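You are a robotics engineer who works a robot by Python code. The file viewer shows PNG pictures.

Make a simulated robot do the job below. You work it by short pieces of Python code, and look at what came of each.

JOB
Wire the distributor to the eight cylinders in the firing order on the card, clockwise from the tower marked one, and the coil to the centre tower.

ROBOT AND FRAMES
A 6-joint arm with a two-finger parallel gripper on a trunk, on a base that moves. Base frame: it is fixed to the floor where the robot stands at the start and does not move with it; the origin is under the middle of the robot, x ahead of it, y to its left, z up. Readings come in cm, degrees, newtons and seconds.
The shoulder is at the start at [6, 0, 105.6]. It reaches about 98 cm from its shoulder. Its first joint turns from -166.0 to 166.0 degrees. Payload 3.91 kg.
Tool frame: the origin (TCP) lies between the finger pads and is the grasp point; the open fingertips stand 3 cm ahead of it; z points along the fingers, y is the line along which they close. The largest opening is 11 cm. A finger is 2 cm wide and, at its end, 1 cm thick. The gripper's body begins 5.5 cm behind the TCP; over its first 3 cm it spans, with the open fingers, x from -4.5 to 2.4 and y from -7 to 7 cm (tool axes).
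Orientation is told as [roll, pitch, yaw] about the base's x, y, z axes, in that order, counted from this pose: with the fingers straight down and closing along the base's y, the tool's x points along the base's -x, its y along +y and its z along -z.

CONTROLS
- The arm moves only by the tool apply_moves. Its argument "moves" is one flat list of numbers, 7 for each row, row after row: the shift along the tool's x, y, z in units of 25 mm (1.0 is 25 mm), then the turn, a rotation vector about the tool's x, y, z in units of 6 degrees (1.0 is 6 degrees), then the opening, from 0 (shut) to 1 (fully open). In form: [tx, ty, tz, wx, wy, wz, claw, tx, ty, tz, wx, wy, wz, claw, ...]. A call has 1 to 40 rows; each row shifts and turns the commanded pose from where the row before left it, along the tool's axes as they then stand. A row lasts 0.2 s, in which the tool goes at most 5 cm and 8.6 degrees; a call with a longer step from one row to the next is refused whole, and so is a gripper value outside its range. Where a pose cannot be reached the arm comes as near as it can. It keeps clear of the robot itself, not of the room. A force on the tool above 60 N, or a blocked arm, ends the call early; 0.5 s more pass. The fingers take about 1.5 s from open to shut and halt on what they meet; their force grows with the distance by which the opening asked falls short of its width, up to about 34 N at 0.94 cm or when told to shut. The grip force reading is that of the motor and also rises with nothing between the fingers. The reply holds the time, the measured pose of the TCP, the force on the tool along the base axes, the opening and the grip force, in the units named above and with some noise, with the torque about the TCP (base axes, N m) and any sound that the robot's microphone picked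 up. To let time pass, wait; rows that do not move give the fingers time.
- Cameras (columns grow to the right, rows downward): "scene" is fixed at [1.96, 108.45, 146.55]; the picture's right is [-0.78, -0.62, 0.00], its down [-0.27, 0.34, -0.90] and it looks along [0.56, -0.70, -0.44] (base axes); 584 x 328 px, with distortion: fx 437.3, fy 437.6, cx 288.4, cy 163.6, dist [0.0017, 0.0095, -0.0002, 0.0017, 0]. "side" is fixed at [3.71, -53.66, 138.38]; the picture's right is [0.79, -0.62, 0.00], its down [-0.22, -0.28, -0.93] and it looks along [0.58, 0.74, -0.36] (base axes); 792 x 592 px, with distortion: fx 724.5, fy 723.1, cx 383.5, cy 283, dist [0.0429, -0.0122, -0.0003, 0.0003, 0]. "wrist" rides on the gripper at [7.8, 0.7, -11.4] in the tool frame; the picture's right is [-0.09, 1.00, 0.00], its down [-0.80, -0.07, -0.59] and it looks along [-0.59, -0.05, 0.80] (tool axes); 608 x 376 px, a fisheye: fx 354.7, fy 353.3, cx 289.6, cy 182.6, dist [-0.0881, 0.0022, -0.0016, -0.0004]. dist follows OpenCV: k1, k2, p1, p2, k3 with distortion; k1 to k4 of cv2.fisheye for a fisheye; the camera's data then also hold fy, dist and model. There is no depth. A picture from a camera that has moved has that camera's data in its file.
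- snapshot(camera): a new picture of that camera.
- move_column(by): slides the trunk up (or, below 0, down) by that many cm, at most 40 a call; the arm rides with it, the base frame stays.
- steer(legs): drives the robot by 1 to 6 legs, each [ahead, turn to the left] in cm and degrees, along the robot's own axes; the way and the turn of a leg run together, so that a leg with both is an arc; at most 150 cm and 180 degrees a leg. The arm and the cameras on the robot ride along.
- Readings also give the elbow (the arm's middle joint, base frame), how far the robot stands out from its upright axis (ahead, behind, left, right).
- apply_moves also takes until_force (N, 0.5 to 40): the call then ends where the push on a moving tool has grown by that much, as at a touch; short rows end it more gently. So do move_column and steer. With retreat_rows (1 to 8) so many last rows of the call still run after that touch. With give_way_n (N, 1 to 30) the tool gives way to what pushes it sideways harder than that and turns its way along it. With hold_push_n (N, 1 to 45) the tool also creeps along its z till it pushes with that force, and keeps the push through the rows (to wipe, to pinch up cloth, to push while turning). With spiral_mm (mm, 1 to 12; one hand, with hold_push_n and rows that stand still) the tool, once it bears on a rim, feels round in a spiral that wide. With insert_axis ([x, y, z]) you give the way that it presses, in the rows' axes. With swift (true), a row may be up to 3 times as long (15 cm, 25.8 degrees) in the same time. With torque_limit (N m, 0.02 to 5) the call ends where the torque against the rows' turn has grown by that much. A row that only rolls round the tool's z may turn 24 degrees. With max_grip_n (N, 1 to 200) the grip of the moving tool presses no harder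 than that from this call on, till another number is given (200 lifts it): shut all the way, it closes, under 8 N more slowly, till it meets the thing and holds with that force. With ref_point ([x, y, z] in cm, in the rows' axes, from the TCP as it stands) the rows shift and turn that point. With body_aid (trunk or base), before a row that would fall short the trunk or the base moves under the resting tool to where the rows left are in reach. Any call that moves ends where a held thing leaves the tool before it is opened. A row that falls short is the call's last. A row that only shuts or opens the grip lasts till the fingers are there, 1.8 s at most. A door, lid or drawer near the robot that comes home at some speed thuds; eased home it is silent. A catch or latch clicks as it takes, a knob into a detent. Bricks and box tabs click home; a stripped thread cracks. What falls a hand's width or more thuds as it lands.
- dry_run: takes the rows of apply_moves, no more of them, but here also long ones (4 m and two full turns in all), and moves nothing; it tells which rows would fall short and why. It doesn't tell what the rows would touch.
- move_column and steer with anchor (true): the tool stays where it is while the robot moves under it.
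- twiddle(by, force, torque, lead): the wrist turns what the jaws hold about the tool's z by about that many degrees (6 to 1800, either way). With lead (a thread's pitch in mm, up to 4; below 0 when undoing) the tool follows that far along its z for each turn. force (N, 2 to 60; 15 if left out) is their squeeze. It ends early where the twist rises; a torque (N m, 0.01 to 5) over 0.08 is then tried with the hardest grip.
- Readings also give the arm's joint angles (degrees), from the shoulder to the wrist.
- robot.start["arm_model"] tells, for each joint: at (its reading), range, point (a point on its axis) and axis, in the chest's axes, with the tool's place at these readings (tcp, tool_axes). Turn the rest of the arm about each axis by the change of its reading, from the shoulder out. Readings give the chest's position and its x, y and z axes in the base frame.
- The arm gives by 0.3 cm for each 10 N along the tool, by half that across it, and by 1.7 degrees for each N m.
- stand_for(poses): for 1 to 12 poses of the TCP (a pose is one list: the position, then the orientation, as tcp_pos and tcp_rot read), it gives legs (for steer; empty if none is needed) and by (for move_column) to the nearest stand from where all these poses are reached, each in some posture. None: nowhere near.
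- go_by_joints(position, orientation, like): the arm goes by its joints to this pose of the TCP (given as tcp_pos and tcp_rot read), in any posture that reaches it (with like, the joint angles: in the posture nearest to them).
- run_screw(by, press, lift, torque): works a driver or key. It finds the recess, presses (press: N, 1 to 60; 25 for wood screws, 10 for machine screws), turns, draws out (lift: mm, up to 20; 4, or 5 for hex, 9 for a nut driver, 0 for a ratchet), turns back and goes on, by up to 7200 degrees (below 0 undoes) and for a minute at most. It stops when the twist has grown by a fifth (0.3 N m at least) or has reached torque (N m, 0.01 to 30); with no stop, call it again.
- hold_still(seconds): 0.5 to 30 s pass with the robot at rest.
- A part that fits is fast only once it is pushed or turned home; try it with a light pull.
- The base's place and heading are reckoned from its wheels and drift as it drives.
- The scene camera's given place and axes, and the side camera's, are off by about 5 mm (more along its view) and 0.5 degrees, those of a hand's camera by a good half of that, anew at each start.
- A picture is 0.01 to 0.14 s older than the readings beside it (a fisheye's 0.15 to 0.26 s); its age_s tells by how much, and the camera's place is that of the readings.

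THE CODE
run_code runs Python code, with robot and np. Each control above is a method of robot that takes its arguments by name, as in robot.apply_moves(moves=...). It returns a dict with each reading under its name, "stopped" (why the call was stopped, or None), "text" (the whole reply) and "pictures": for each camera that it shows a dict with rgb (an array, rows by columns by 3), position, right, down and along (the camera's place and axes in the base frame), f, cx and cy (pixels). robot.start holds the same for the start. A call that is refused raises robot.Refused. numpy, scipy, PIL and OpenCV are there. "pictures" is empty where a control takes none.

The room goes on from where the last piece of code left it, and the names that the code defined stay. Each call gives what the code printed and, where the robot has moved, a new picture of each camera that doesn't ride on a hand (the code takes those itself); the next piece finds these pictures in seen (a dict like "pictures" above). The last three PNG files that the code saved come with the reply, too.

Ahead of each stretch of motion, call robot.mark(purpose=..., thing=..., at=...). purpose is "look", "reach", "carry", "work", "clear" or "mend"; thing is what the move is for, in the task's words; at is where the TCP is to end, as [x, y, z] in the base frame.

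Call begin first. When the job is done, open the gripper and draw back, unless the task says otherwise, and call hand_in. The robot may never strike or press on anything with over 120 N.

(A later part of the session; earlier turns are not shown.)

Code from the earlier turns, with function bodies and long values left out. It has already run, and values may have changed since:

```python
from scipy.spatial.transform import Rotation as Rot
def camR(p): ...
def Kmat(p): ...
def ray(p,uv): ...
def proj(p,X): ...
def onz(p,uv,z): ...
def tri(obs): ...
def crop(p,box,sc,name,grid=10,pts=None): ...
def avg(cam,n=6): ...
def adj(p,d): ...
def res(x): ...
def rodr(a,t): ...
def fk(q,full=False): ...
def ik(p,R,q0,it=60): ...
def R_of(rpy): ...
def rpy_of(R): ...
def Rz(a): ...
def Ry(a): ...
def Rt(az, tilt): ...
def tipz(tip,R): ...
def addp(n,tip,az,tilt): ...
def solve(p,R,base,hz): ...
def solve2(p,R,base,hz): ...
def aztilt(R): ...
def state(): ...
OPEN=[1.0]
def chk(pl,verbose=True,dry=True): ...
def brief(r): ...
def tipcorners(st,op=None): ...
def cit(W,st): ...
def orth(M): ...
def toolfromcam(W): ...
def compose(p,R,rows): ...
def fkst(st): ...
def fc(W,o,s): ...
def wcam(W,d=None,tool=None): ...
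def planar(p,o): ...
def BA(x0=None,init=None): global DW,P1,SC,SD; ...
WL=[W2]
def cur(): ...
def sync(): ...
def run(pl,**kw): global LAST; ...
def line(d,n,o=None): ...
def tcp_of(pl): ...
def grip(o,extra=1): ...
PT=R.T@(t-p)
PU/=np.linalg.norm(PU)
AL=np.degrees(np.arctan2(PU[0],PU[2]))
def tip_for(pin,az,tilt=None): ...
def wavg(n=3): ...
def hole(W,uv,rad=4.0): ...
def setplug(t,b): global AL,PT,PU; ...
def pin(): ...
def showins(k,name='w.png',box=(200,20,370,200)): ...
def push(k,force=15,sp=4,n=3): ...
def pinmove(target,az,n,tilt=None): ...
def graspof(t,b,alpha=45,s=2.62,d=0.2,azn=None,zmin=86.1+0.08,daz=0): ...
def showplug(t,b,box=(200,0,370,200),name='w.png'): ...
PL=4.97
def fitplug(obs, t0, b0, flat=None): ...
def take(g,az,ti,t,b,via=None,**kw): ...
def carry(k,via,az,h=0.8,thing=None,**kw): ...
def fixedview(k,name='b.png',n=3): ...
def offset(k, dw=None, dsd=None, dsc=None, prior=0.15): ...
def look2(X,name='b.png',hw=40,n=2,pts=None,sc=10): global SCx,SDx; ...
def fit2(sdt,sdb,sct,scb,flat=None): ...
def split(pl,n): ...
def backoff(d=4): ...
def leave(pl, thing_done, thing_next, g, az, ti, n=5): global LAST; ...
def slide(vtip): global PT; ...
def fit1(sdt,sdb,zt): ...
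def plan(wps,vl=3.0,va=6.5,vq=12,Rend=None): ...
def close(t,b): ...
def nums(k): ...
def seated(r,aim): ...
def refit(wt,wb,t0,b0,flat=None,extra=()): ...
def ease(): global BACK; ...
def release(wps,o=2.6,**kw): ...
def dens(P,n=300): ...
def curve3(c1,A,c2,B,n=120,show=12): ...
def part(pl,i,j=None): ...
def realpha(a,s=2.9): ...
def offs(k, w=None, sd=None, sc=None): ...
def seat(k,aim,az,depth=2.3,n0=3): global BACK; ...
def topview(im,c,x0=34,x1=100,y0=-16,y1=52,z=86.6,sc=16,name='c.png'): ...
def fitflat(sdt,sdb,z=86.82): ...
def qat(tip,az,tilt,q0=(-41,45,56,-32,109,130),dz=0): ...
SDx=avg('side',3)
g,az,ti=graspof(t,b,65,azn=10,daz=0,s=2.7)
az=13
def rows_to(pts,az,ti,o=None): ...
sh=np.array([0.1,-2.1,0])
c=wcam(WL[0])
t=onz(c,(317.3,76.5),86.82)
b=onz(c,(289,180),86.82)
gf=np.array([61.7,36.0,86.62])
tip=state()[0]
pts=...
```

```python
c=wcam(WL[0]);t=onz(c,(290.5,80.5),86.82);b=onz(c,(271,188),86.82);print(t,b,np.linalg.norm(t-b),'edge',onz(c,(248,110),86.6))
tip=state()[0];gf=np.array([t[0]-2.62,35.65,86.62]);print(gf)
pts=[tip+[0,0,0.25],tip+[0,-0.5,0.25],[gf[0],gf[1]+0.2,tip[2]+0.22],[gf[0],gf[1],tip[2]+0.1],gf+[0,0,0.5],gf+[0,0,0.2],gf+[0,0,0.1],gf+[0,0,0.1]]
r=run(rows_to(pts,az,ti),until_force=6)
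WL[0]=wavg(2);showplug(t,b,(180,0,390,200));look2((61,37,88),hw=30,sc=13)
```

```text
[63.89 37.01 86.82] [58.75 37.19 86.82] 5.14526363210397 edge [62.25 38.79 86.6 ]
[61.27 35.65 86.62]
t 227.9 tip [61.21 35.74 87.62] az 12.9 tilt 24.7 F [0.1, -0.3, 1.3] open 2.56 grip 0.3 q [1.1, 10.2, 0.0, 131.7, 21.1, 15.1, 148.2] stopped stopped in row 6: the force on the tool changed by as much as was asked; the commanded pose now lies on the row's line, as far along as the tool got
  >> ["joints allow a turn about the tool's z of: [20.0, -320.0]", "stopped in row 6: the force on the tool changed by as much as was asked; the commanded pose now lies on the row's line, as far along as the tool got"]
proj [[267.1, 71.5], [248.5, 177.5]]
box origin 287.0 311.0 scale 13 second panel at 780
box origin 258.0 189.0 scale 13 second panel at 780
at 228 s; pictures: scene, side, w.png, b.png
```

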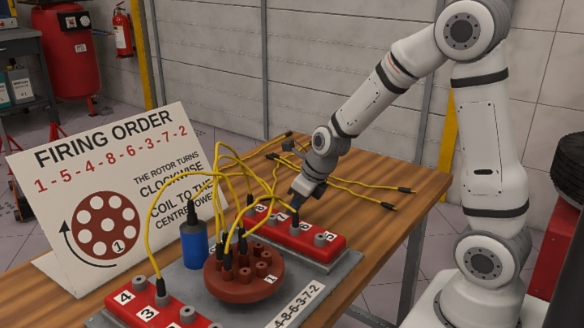

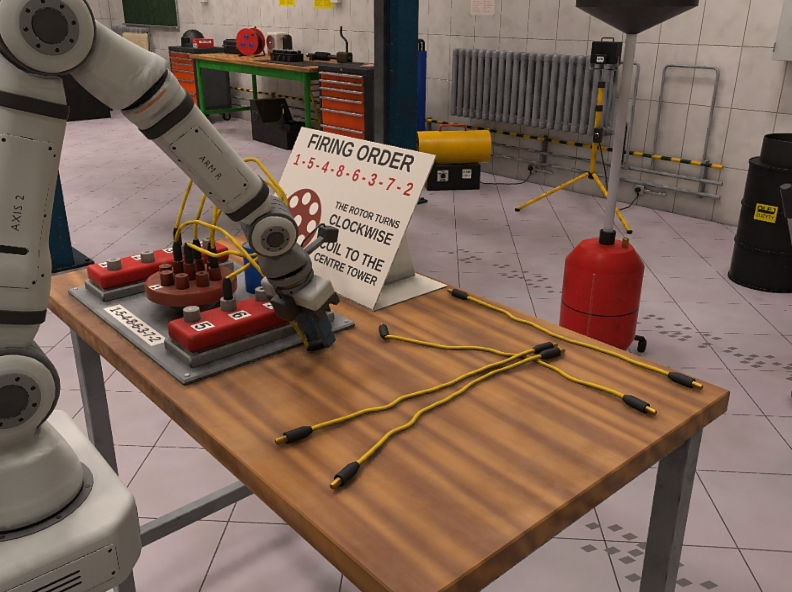

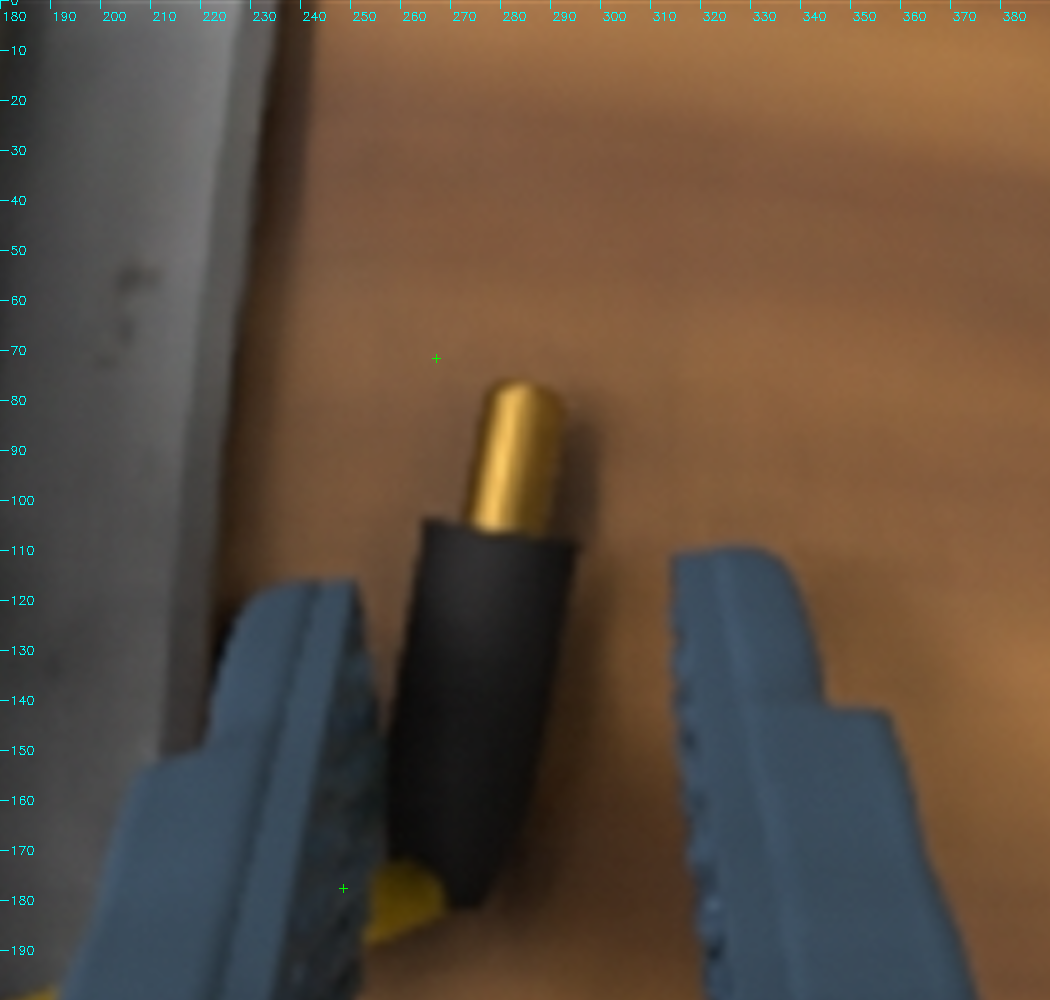

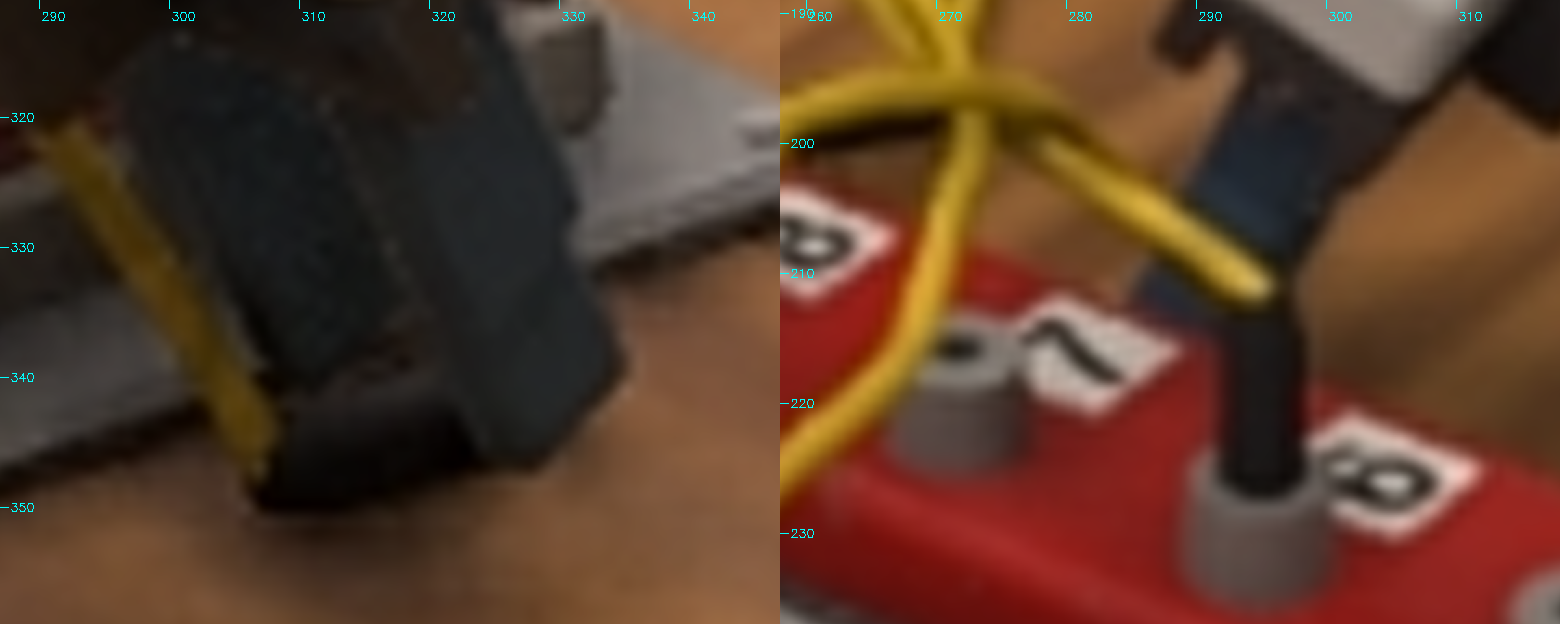

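```python
c=wcam(WL[0]);t=onz(c,(285,76),86.82);b=onz(c,(268,181),86.82);print(t,b,np.linalg.norm(t-b),'edge',onz(c,(223,110),86.6))
tip=state()[0];gf=np.array([t[0]-2.62,35.4,86.62]);print(gf)
pts=[tip+[0,-0.1,0.15],tip+[0,-0.55,0.13],tip+[0,-0.95,0.12],tip+[0,-0.9,0.12],[gf[0],gf[1],tip[2]+0.05],gf+[0,0,0.7],gf+[0,0,0.3],gf+[0,0,0.1],gf+[0,0,0.1]]
r=run(rows_to(pts,10,ti),until_force=6)
WL[0]=wavg(2);showplug(t,b,(180,0,390,200));look2((61,37,88),hw=30,sc=13)
```

```text
[63.78 36.15 86.82] [58.72 36.24 86.82] 5.0644090529477 edge [61.8  38.89 86.6 ]
[61.16 35.4  86.62]
t 230.1 tip [61.13 35.3  87.77] az 10.1 tilt 24.5 F [0.0, 0.5, 1.9] open 2.54 grip 0.1 q [1.0, 9.9, 0.0, 131.7, 15.7, 14.7, 156.0] stopped stopped in row 8: the force on the tool changed by as much as was asked; the commanded pose now lies on the row's line, as far along as the tool got
  >> ["joints allow a turn about the tool's z of: [10.0, -330.0]", "stopped in row 8: the force on the tool changed by as much as was asked; the commanded pose now lies on the row's line, as far along as the tool got"]
proj [[273.3, 73.9], [261.7, 178.5]]
box origin 287.0 311.0 scale 13 second panel at 780
box origin 258.0 189.0 scale 13 second panel at 780
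at 230 s; pictures: scene, side, w.png, b.png
```

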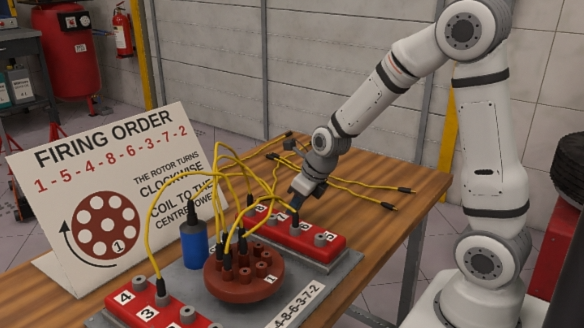

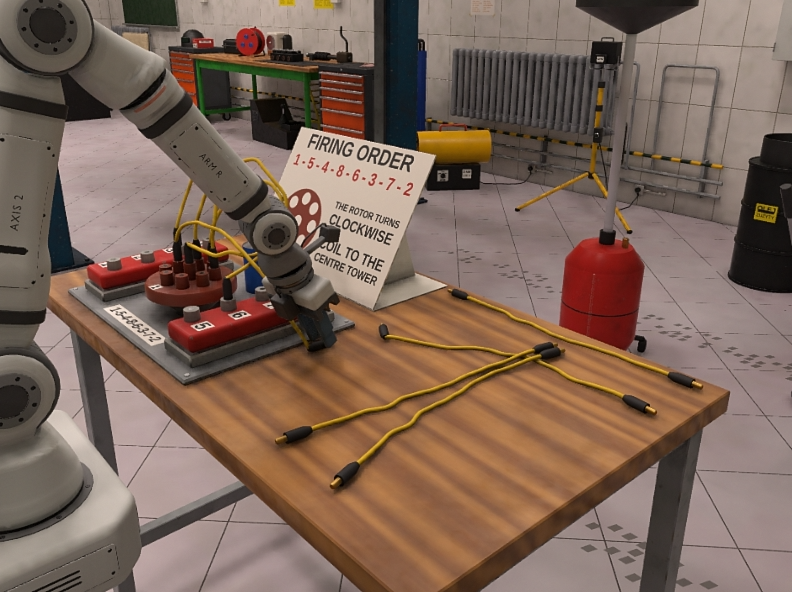

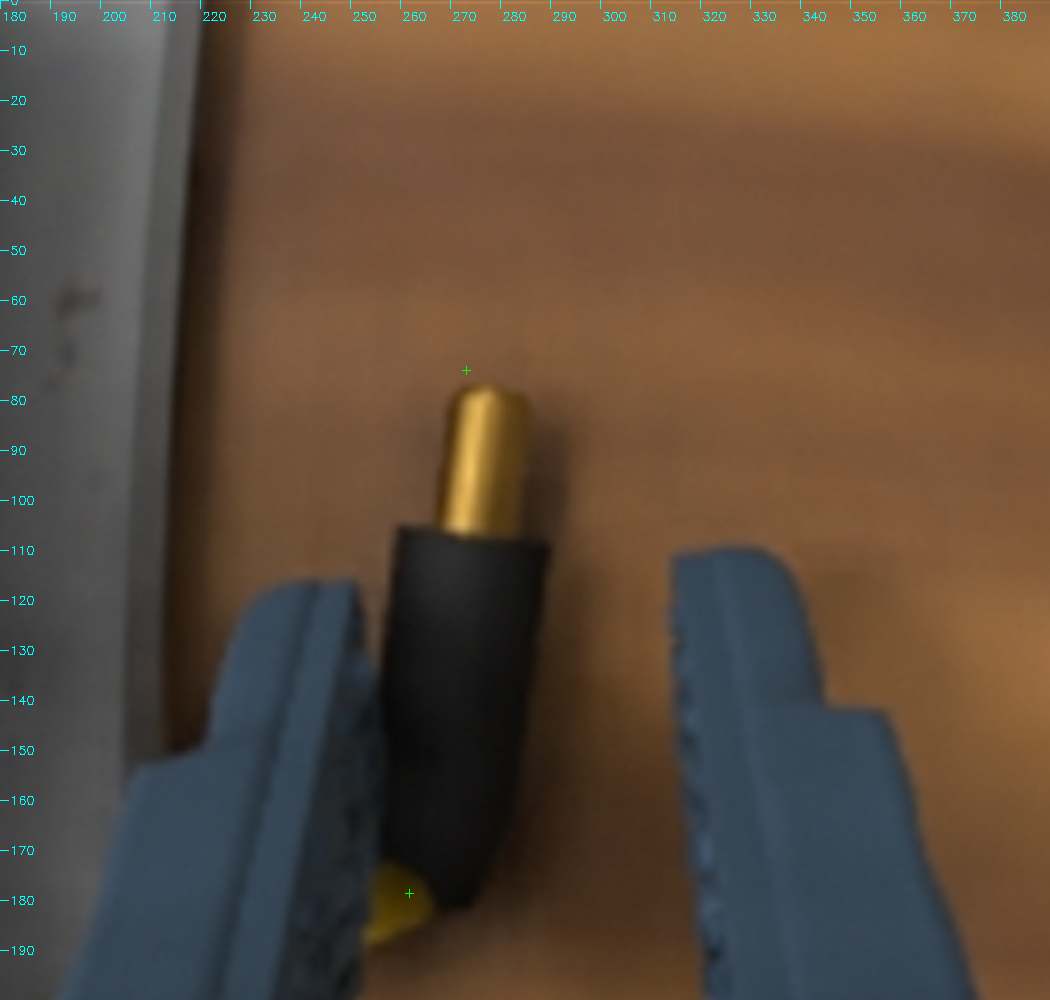

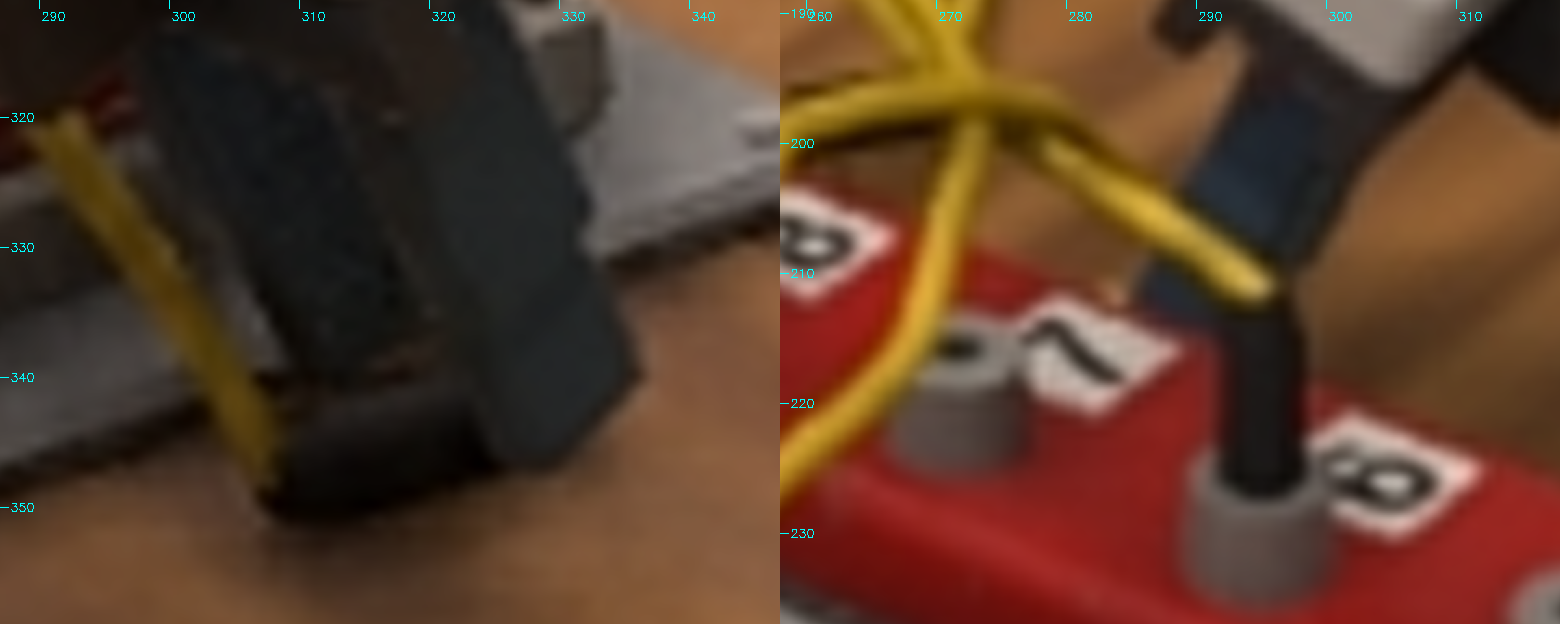

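```python
c=wcam(WL[0]);t=onz(c,(278,77),86.82);b=onz(c,(265,181),86.82);print(t,b,np.linalg.norm(t-b),'edge',onz(c,(213,120),86.6))
tip=state()[0];gf=np.array([t[0]-2.6,35.88,86.62]);print(gf)
pts=[tip+[0,0.15,0.15],[gf[0],gf[1],tip[2]+0.05],gf+[0,0,0.8],gf+[0,0,0.35],gf+[0,0,0.1],gf+[0,0,0.1]]
r=run(rows_to(pts,10,ti),until_force=6)
WL[0]=wavg(2);showplug(t,b,(180,0,390,200))
```

```text
[63.65 35.91 86.82] [58.61 36.07 86.82] 5.041079750640924 edge [61.34 38.91 86.6 ]
[61.05 35.88 86.62]
t 231.4 tip [61.   35.87 86.59] az 10.2 tilt 24.5 F [0.0, -0.3, 0.6] open 2.54 grip 0.2 q [0.0, 11.0, 0.0, 132.5, 15.8, 12.7, 156.6] stopped None
  >> ["joints allow a turn about the tool's z of: [10.0, -330.0]"]
  err [-0.05 -0.   -0.13] [-0.14 -0.05  0.16]
proj [[289.5, 72.8], [275.1, 184.8]]
at 232 s; pictures: scene, side, w.png
```

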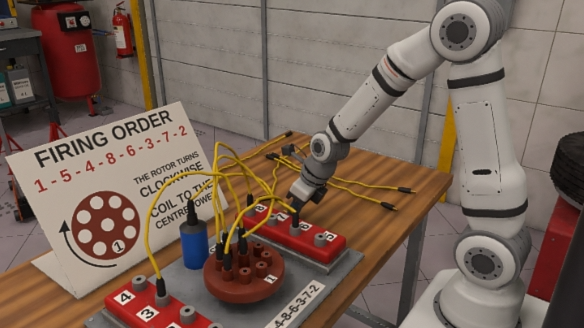

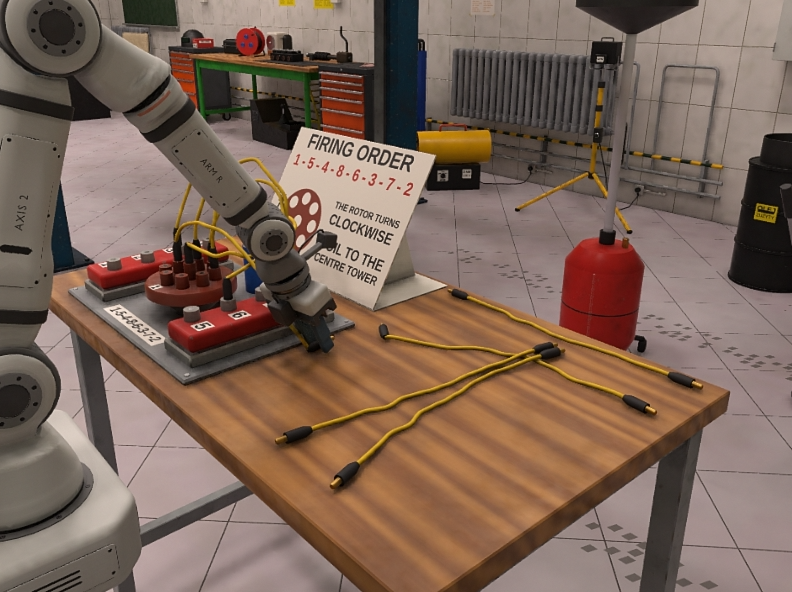

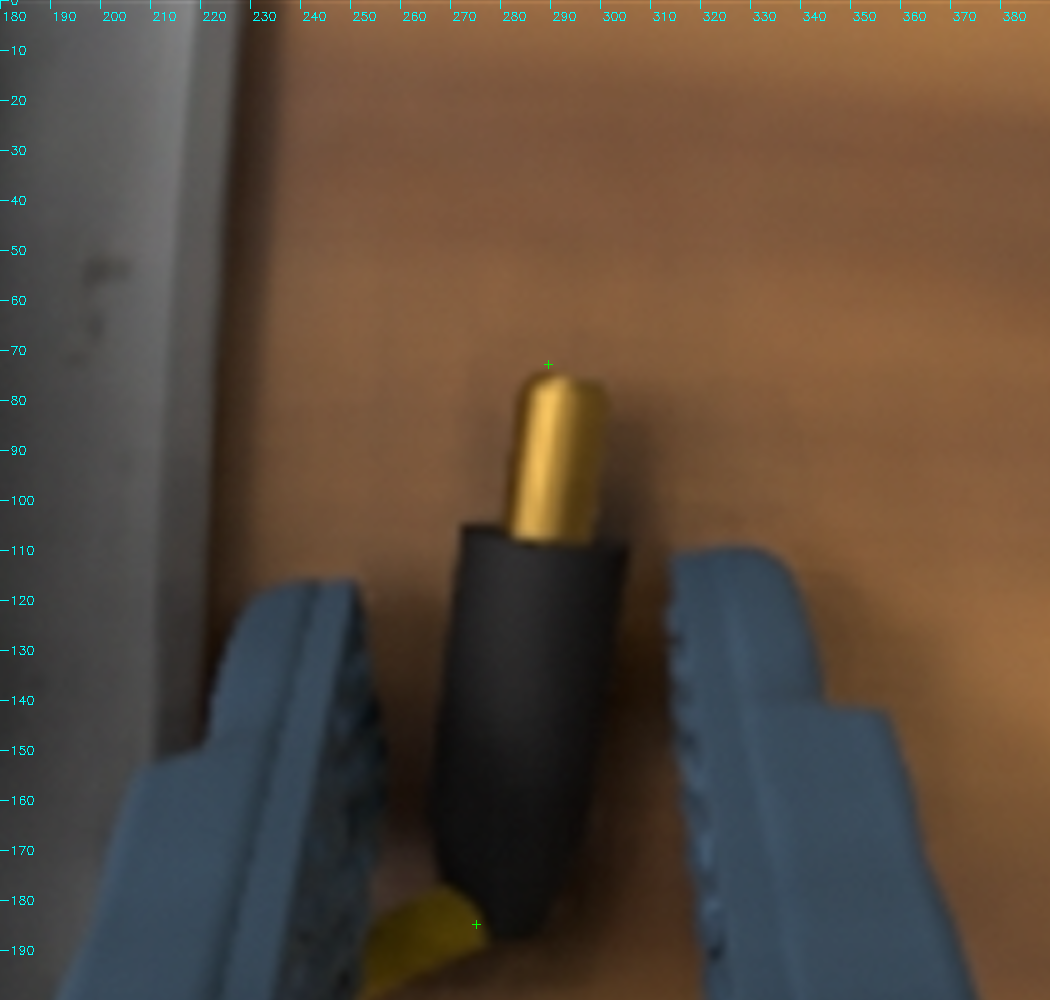

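```python
robot.mark(purpose='reach',thing='lead for cylinder 4, free end',at=cur()[0].tolist())
ok=close(t,b);print(ok)
WL[0]=wavg(2);p,R=cur();showplug(p+R@PT,p+R@(PT-PL*PU))
via=[((60,36.5,95),16,20),((54,44,111),55,-2),((52,64,119),105,-32),((59,79,115),128,-58),((63,79.3,106),130,-AL)]
pl=carry('4',via,130,thing='lead from the third tower, to cylinder 4')
```

```text
t 232.3 tip [61.   35.88 86.6 ] az 10.2 tilt 24.6 F [-0.1, 0.1, 1.1] open 1.37 grip 33.8 q [0.0, 11.0, 0.0, 132.5, 15.9, 12.7, 156.5] stopped None
  >> ['mean force: [-0.02, 0.31, 0.69]', "joints allow a turn about the tool's z of: [10.0, -330.0]"]
alpha 65.40307671491134
[2.47 0.02 3.89] [-2.02  0.02  1.84]
True
proj [[280.2, 73.8], [289.3, 184.7]]
rows 34 qmin [-61.  -2.  37. -61.  13. 100.] qmax [  0.  53. 132.  16. 115. 160.] maxstep [4. 5. 6. 5. 8. 4.] end [-60.  53.  60. -59.  98. 120.] ikerr 0.014
every row is in reach
at 232 s; pictures: scene, side, w.png
```

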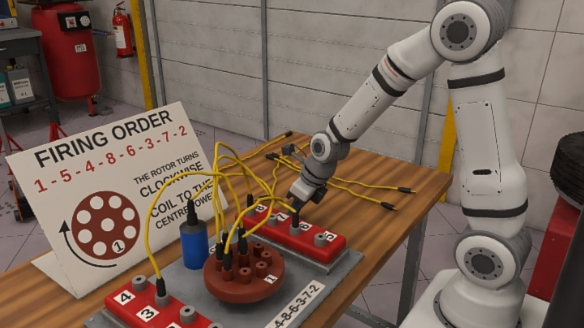

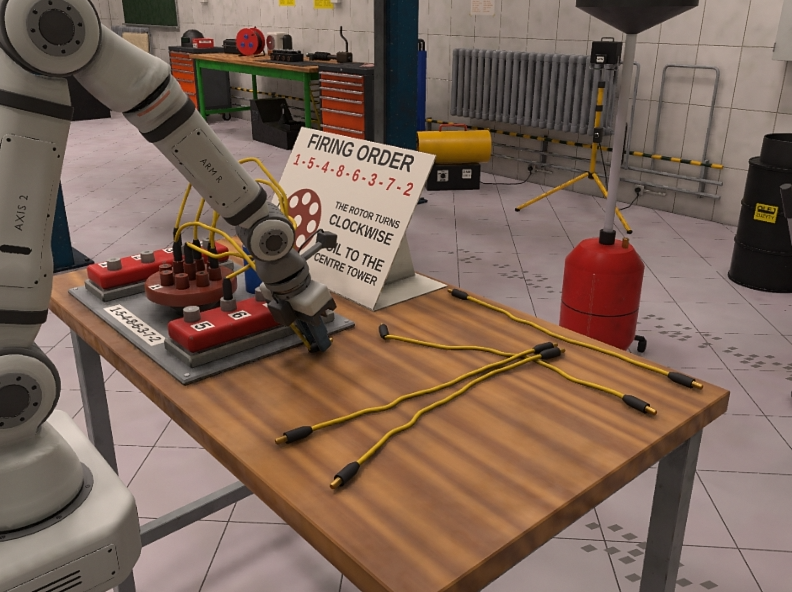

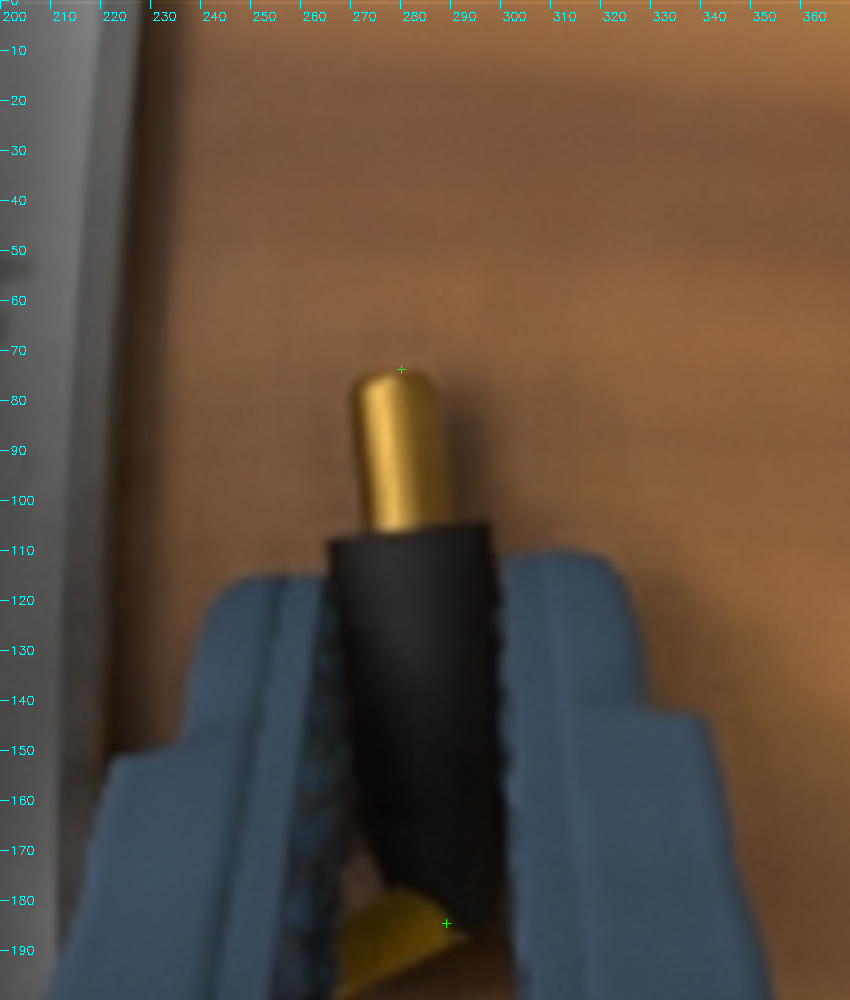

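```python
via=[((60,36.5,95),18,20),((54,44,111),60,-4),((52,64,118),118,-36),((59,79,114),140,-58),((63,79.3,106),136,-AL)]
pl=carry('4',via,132,thing='lead from the third tower, to cylinder 4')
assert 'every row' in robot.dry_run(moves=pl['rows'].ravel().tolist())['text']
run(pl);WL[0]=wavg(2);showins('4');fixedview('4');nums('4')
```

```text
rows 35 qmin [-62.  -1.  56. -62.  13. 102.] qmax [  0.  52. 132.  16. 104. 158.] maxstep [4. 4. 4. 4. 8. 4.] end [-60.  52.  62. -60.  96. 120.] ikerr 0.000
every row is in reach
t 239.9 tip [62.33 77.91 97.1 ] az 132.0 tilt -65.4 F [0.2, -0.3, -0.4] open 1.36 grip 33.7 q [-60.0, 52.1, 0.0, 62.3, -59.5, 96.3, 119.9] stopped None
  >> ["joints allow a turn about the tool's z of: [50.0, -290.0]"]
  err [ 0.08 -0.16 -0.11] [-0.28  0.34 -0.03]
pin-socket [ 0.06 -0.18  0.69]
[[208.07, 235.36], [207.71, 238.48]]
[[138.51, 274.98], [138.39, 278.67]]
wrist pin, hole [[280.2, 73.8], [280.6, 58.1]]
at 240 s; pictures: scene, side, w.png, b.png
```

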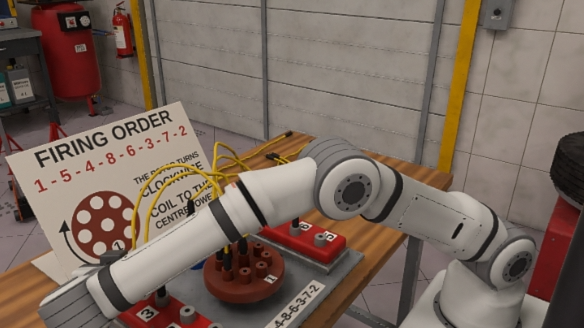

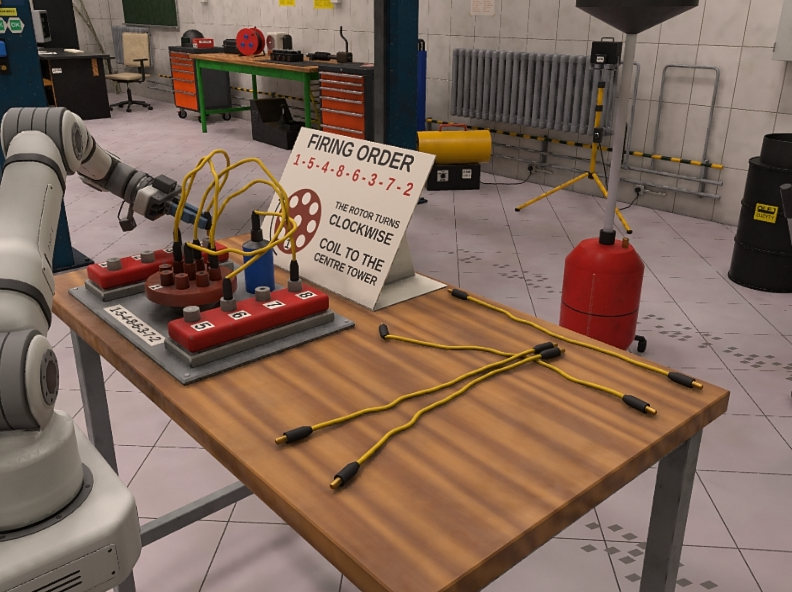

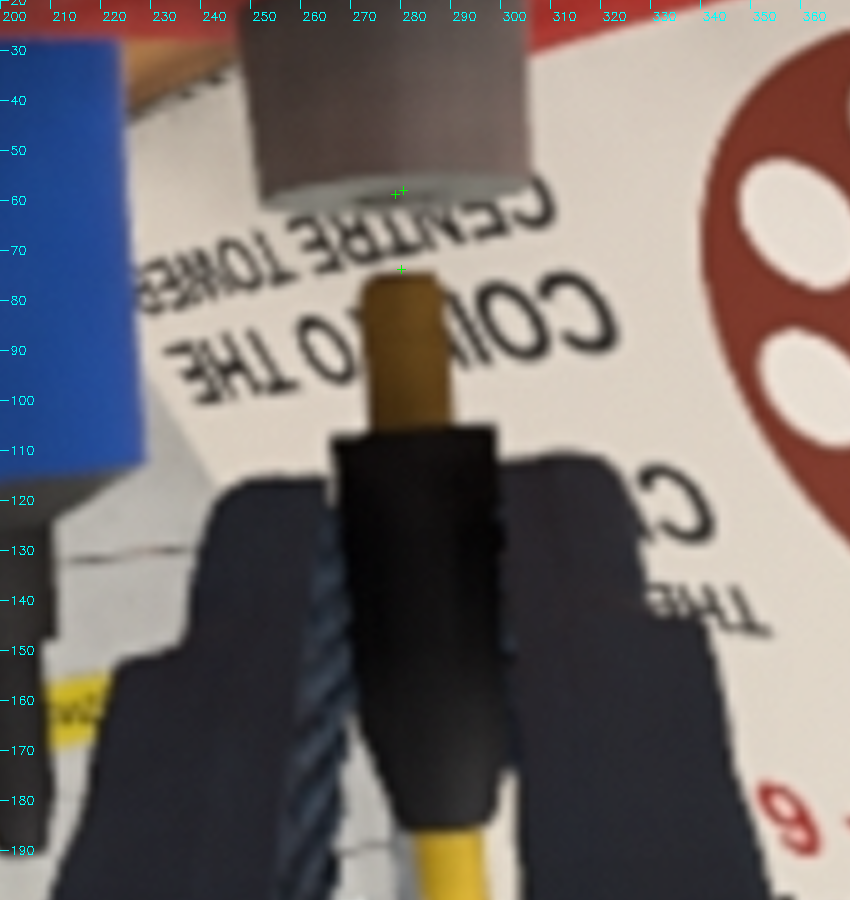

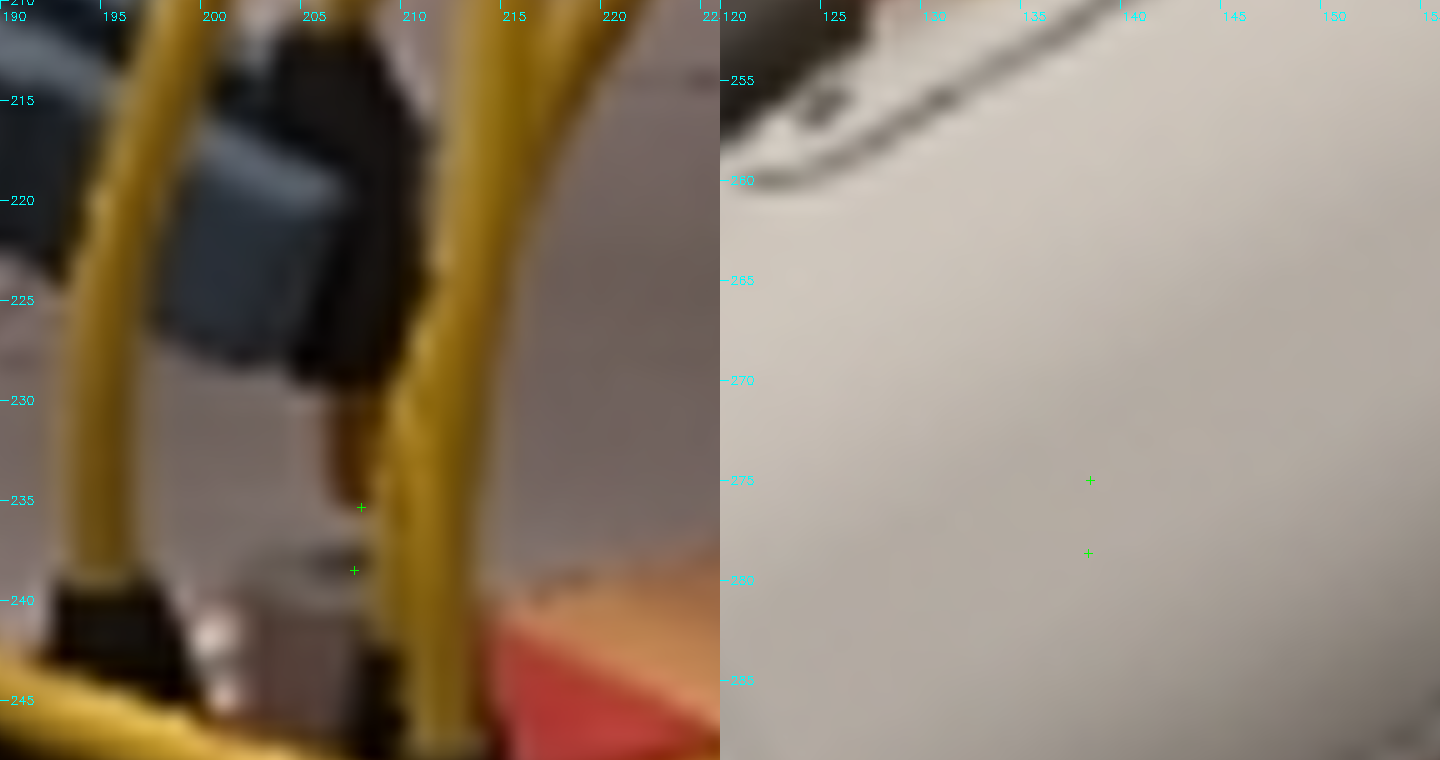

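```python
aim=offs('4',w=(279.8,279.3),sd=(208.15,207.6))
r=seat('4',aim,132,n0=2);print(seated(r,aim))
look2((57,60,102),hw=70,sc=6);WL[0]=wavg(1);crop(WL[0],(0,0,608,376),2,'w.png',50);
```

```text
d [np.float64(0.908911241382043), np.float64(0.1920982594299403), None]
delta [0.04 0.01] true offset [ 0.1  -0.17]
t 240.6 tip [62.29 78.25 96.72] az 132.0 tilt -65.5 F [-0.1, 1.2, -0.2] open 1.36 grip 34.0 q [-60.1, 52.6, 0.0, 61.9, -59.6, 96.2, 120.6] stopped None
  >> ["joints allow a turn about the tool's z of: [50.0, -290.0]"]
  err [0.07 0.18 0.06] [-0.1  -0.06  0.03]
  off [0.08 0.17 0.31]
t 242.3 tip [62.13 78.24 95.12] az 132.1 tilt -66.3 F [-0.9, 2.6, 21.7] open 1.36 grip 33.7 q [-60.3, 53.7, 0.0, 63.1, -60.0, 95.2, 122.9] stopped None
  >> ["joints allow a turn about the tool's z of: [40.0, -290.0]", 'heard: snap']
  err [-0.11  0.17  0.97] [-0.31 -0.96  0.11]
pin-socket [-0.05  0.15 -1.29]
True
box origin 152.0 168.0 scale 6 second panel at 840
box origin 159.0 152.0 scale 6 second panel at 840
at 242 s; pictures: scene, side, b.png, w.png
```

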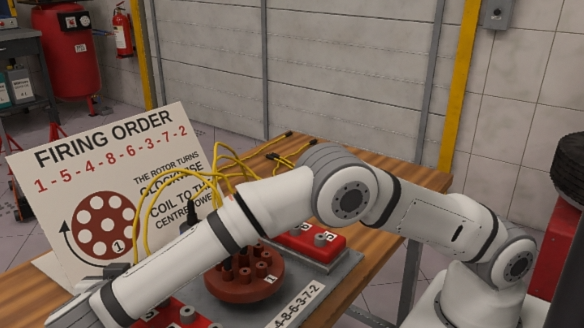

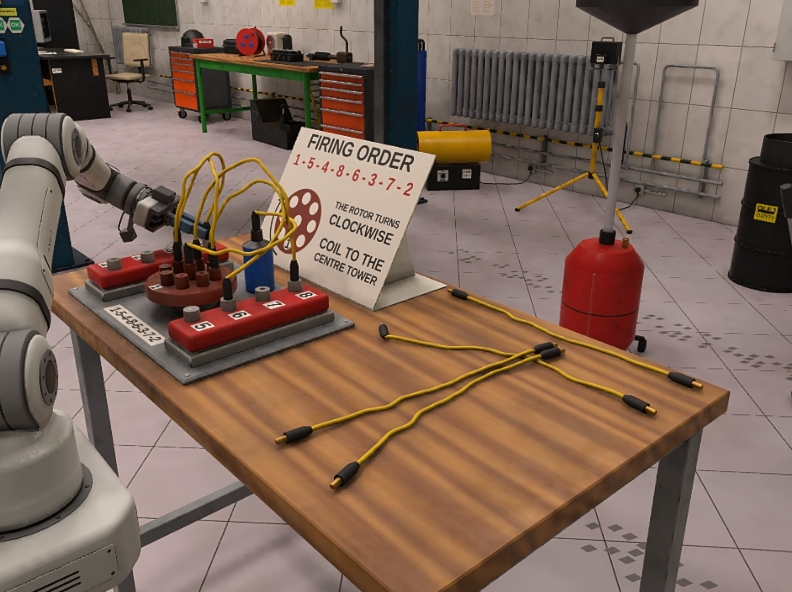

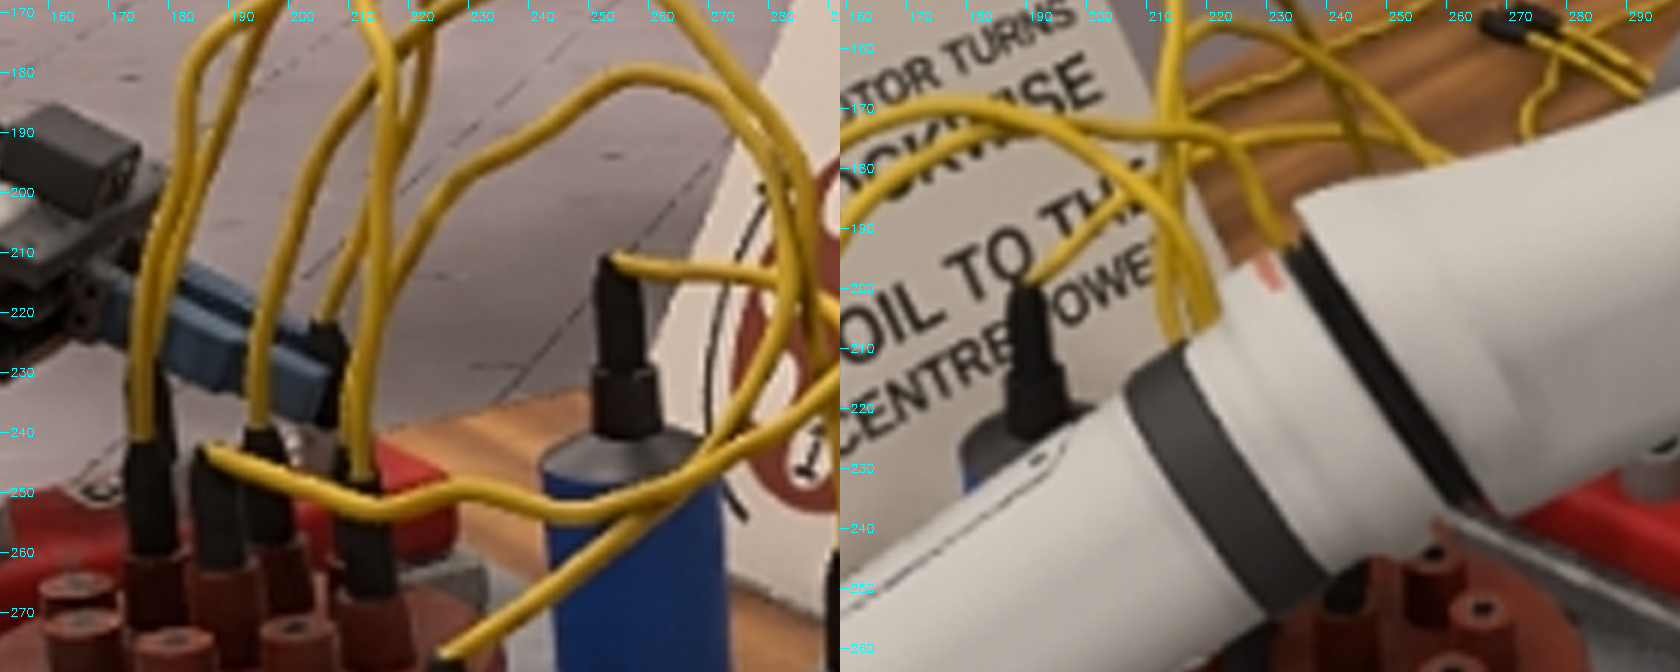

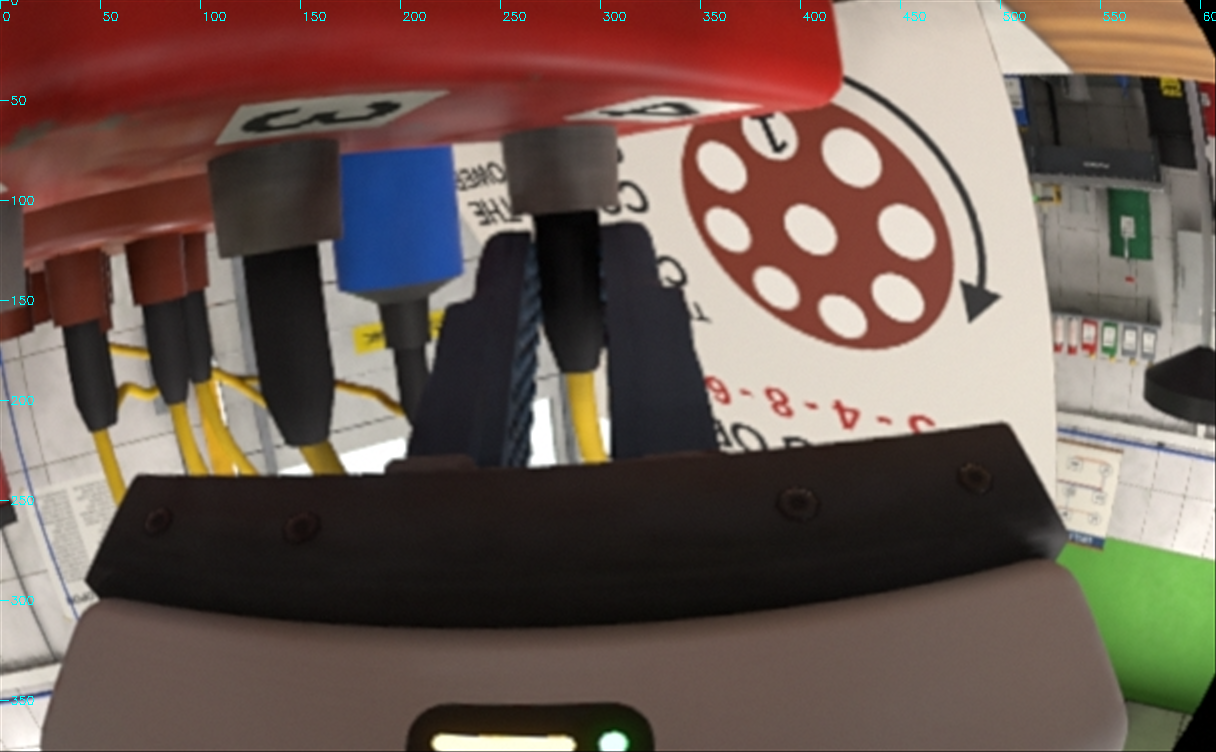

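```python
crop(SDx,(265,415,325,455),14,'a.png',5)
t,b=fit2((276.5,441.3),(311.5,428.2),(397,209.5),(380.3,202.8),flat=0.1)
g,az,ti=graspof(t,b,47,azn=180)
pl=release([backoff(4),((54.5,82.5,105),142,-58,3.0),((45,71,109),168,-36),((43.5,50,109),184,-6),((45,28,101),az,28),(g+[1.5,0.3,3.5],az,ti)],o=2.4)
txt=robot.dry_run(moves=pl['rows'][:40].ravel().tolist())['text'];print(txt,len(pl['rows']))
if 'every row' in txt:
    r=leave(pl,'lead for cylinder 4, plug in cylinder 4','lead for cylinder 7, distributor end',g,az,ti)
    WL[0]=wavg(2);showplug(t,b);look2((55,54,99),hw=55,sc=7.5)
```

```text
tip [41.5  16.26 86.75] back [46.46 15.97 86.83] res [ 0.2 -0.2 -0.2 -0.   0.   0.1  0.2 -0.3  0.  -0.3  0.1]
grasp [44.11 16.11 86.85] az 176.6 tilt 42.1 pitch 0.9 depth -0.06
rows 33 qmin [-69. -14.  58. -60.  63. -12.] qmax [ 22.  55. 117.   2. 100. 123.] maxstep [ 6.  7.  8.  6.  5. 10.] end [ 22.  26. 109. -12.  86. -12.] ikerr 0.000
every row is in reach 36
t 250.6 tip [45.38 16.4  90.08] az 176.4 tilt 42.0 F [0.4, 0.1, 0.4] open 3.05 grip 0.0 q [22.6, 26.0, 0.0, 109.8, -11.5, 85.0, -12.3] stopped None
  >> ["joints allow a turn about the tool's z of: [180.0, -160.0]"]
  err [-0.23 -0.03 -0.27] [ 0.23 -0.1  -0.24]
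proj [[277.8, 80.9], [283.5, 167.0]]
box origin 174.0 207.0 scale 7.5 second panel at 825.0
box origin 203.0 168.0 scale 7.5 second panel at 825.0
at 251 s; pictures: scene, side, a.png, w.png, b.png
```

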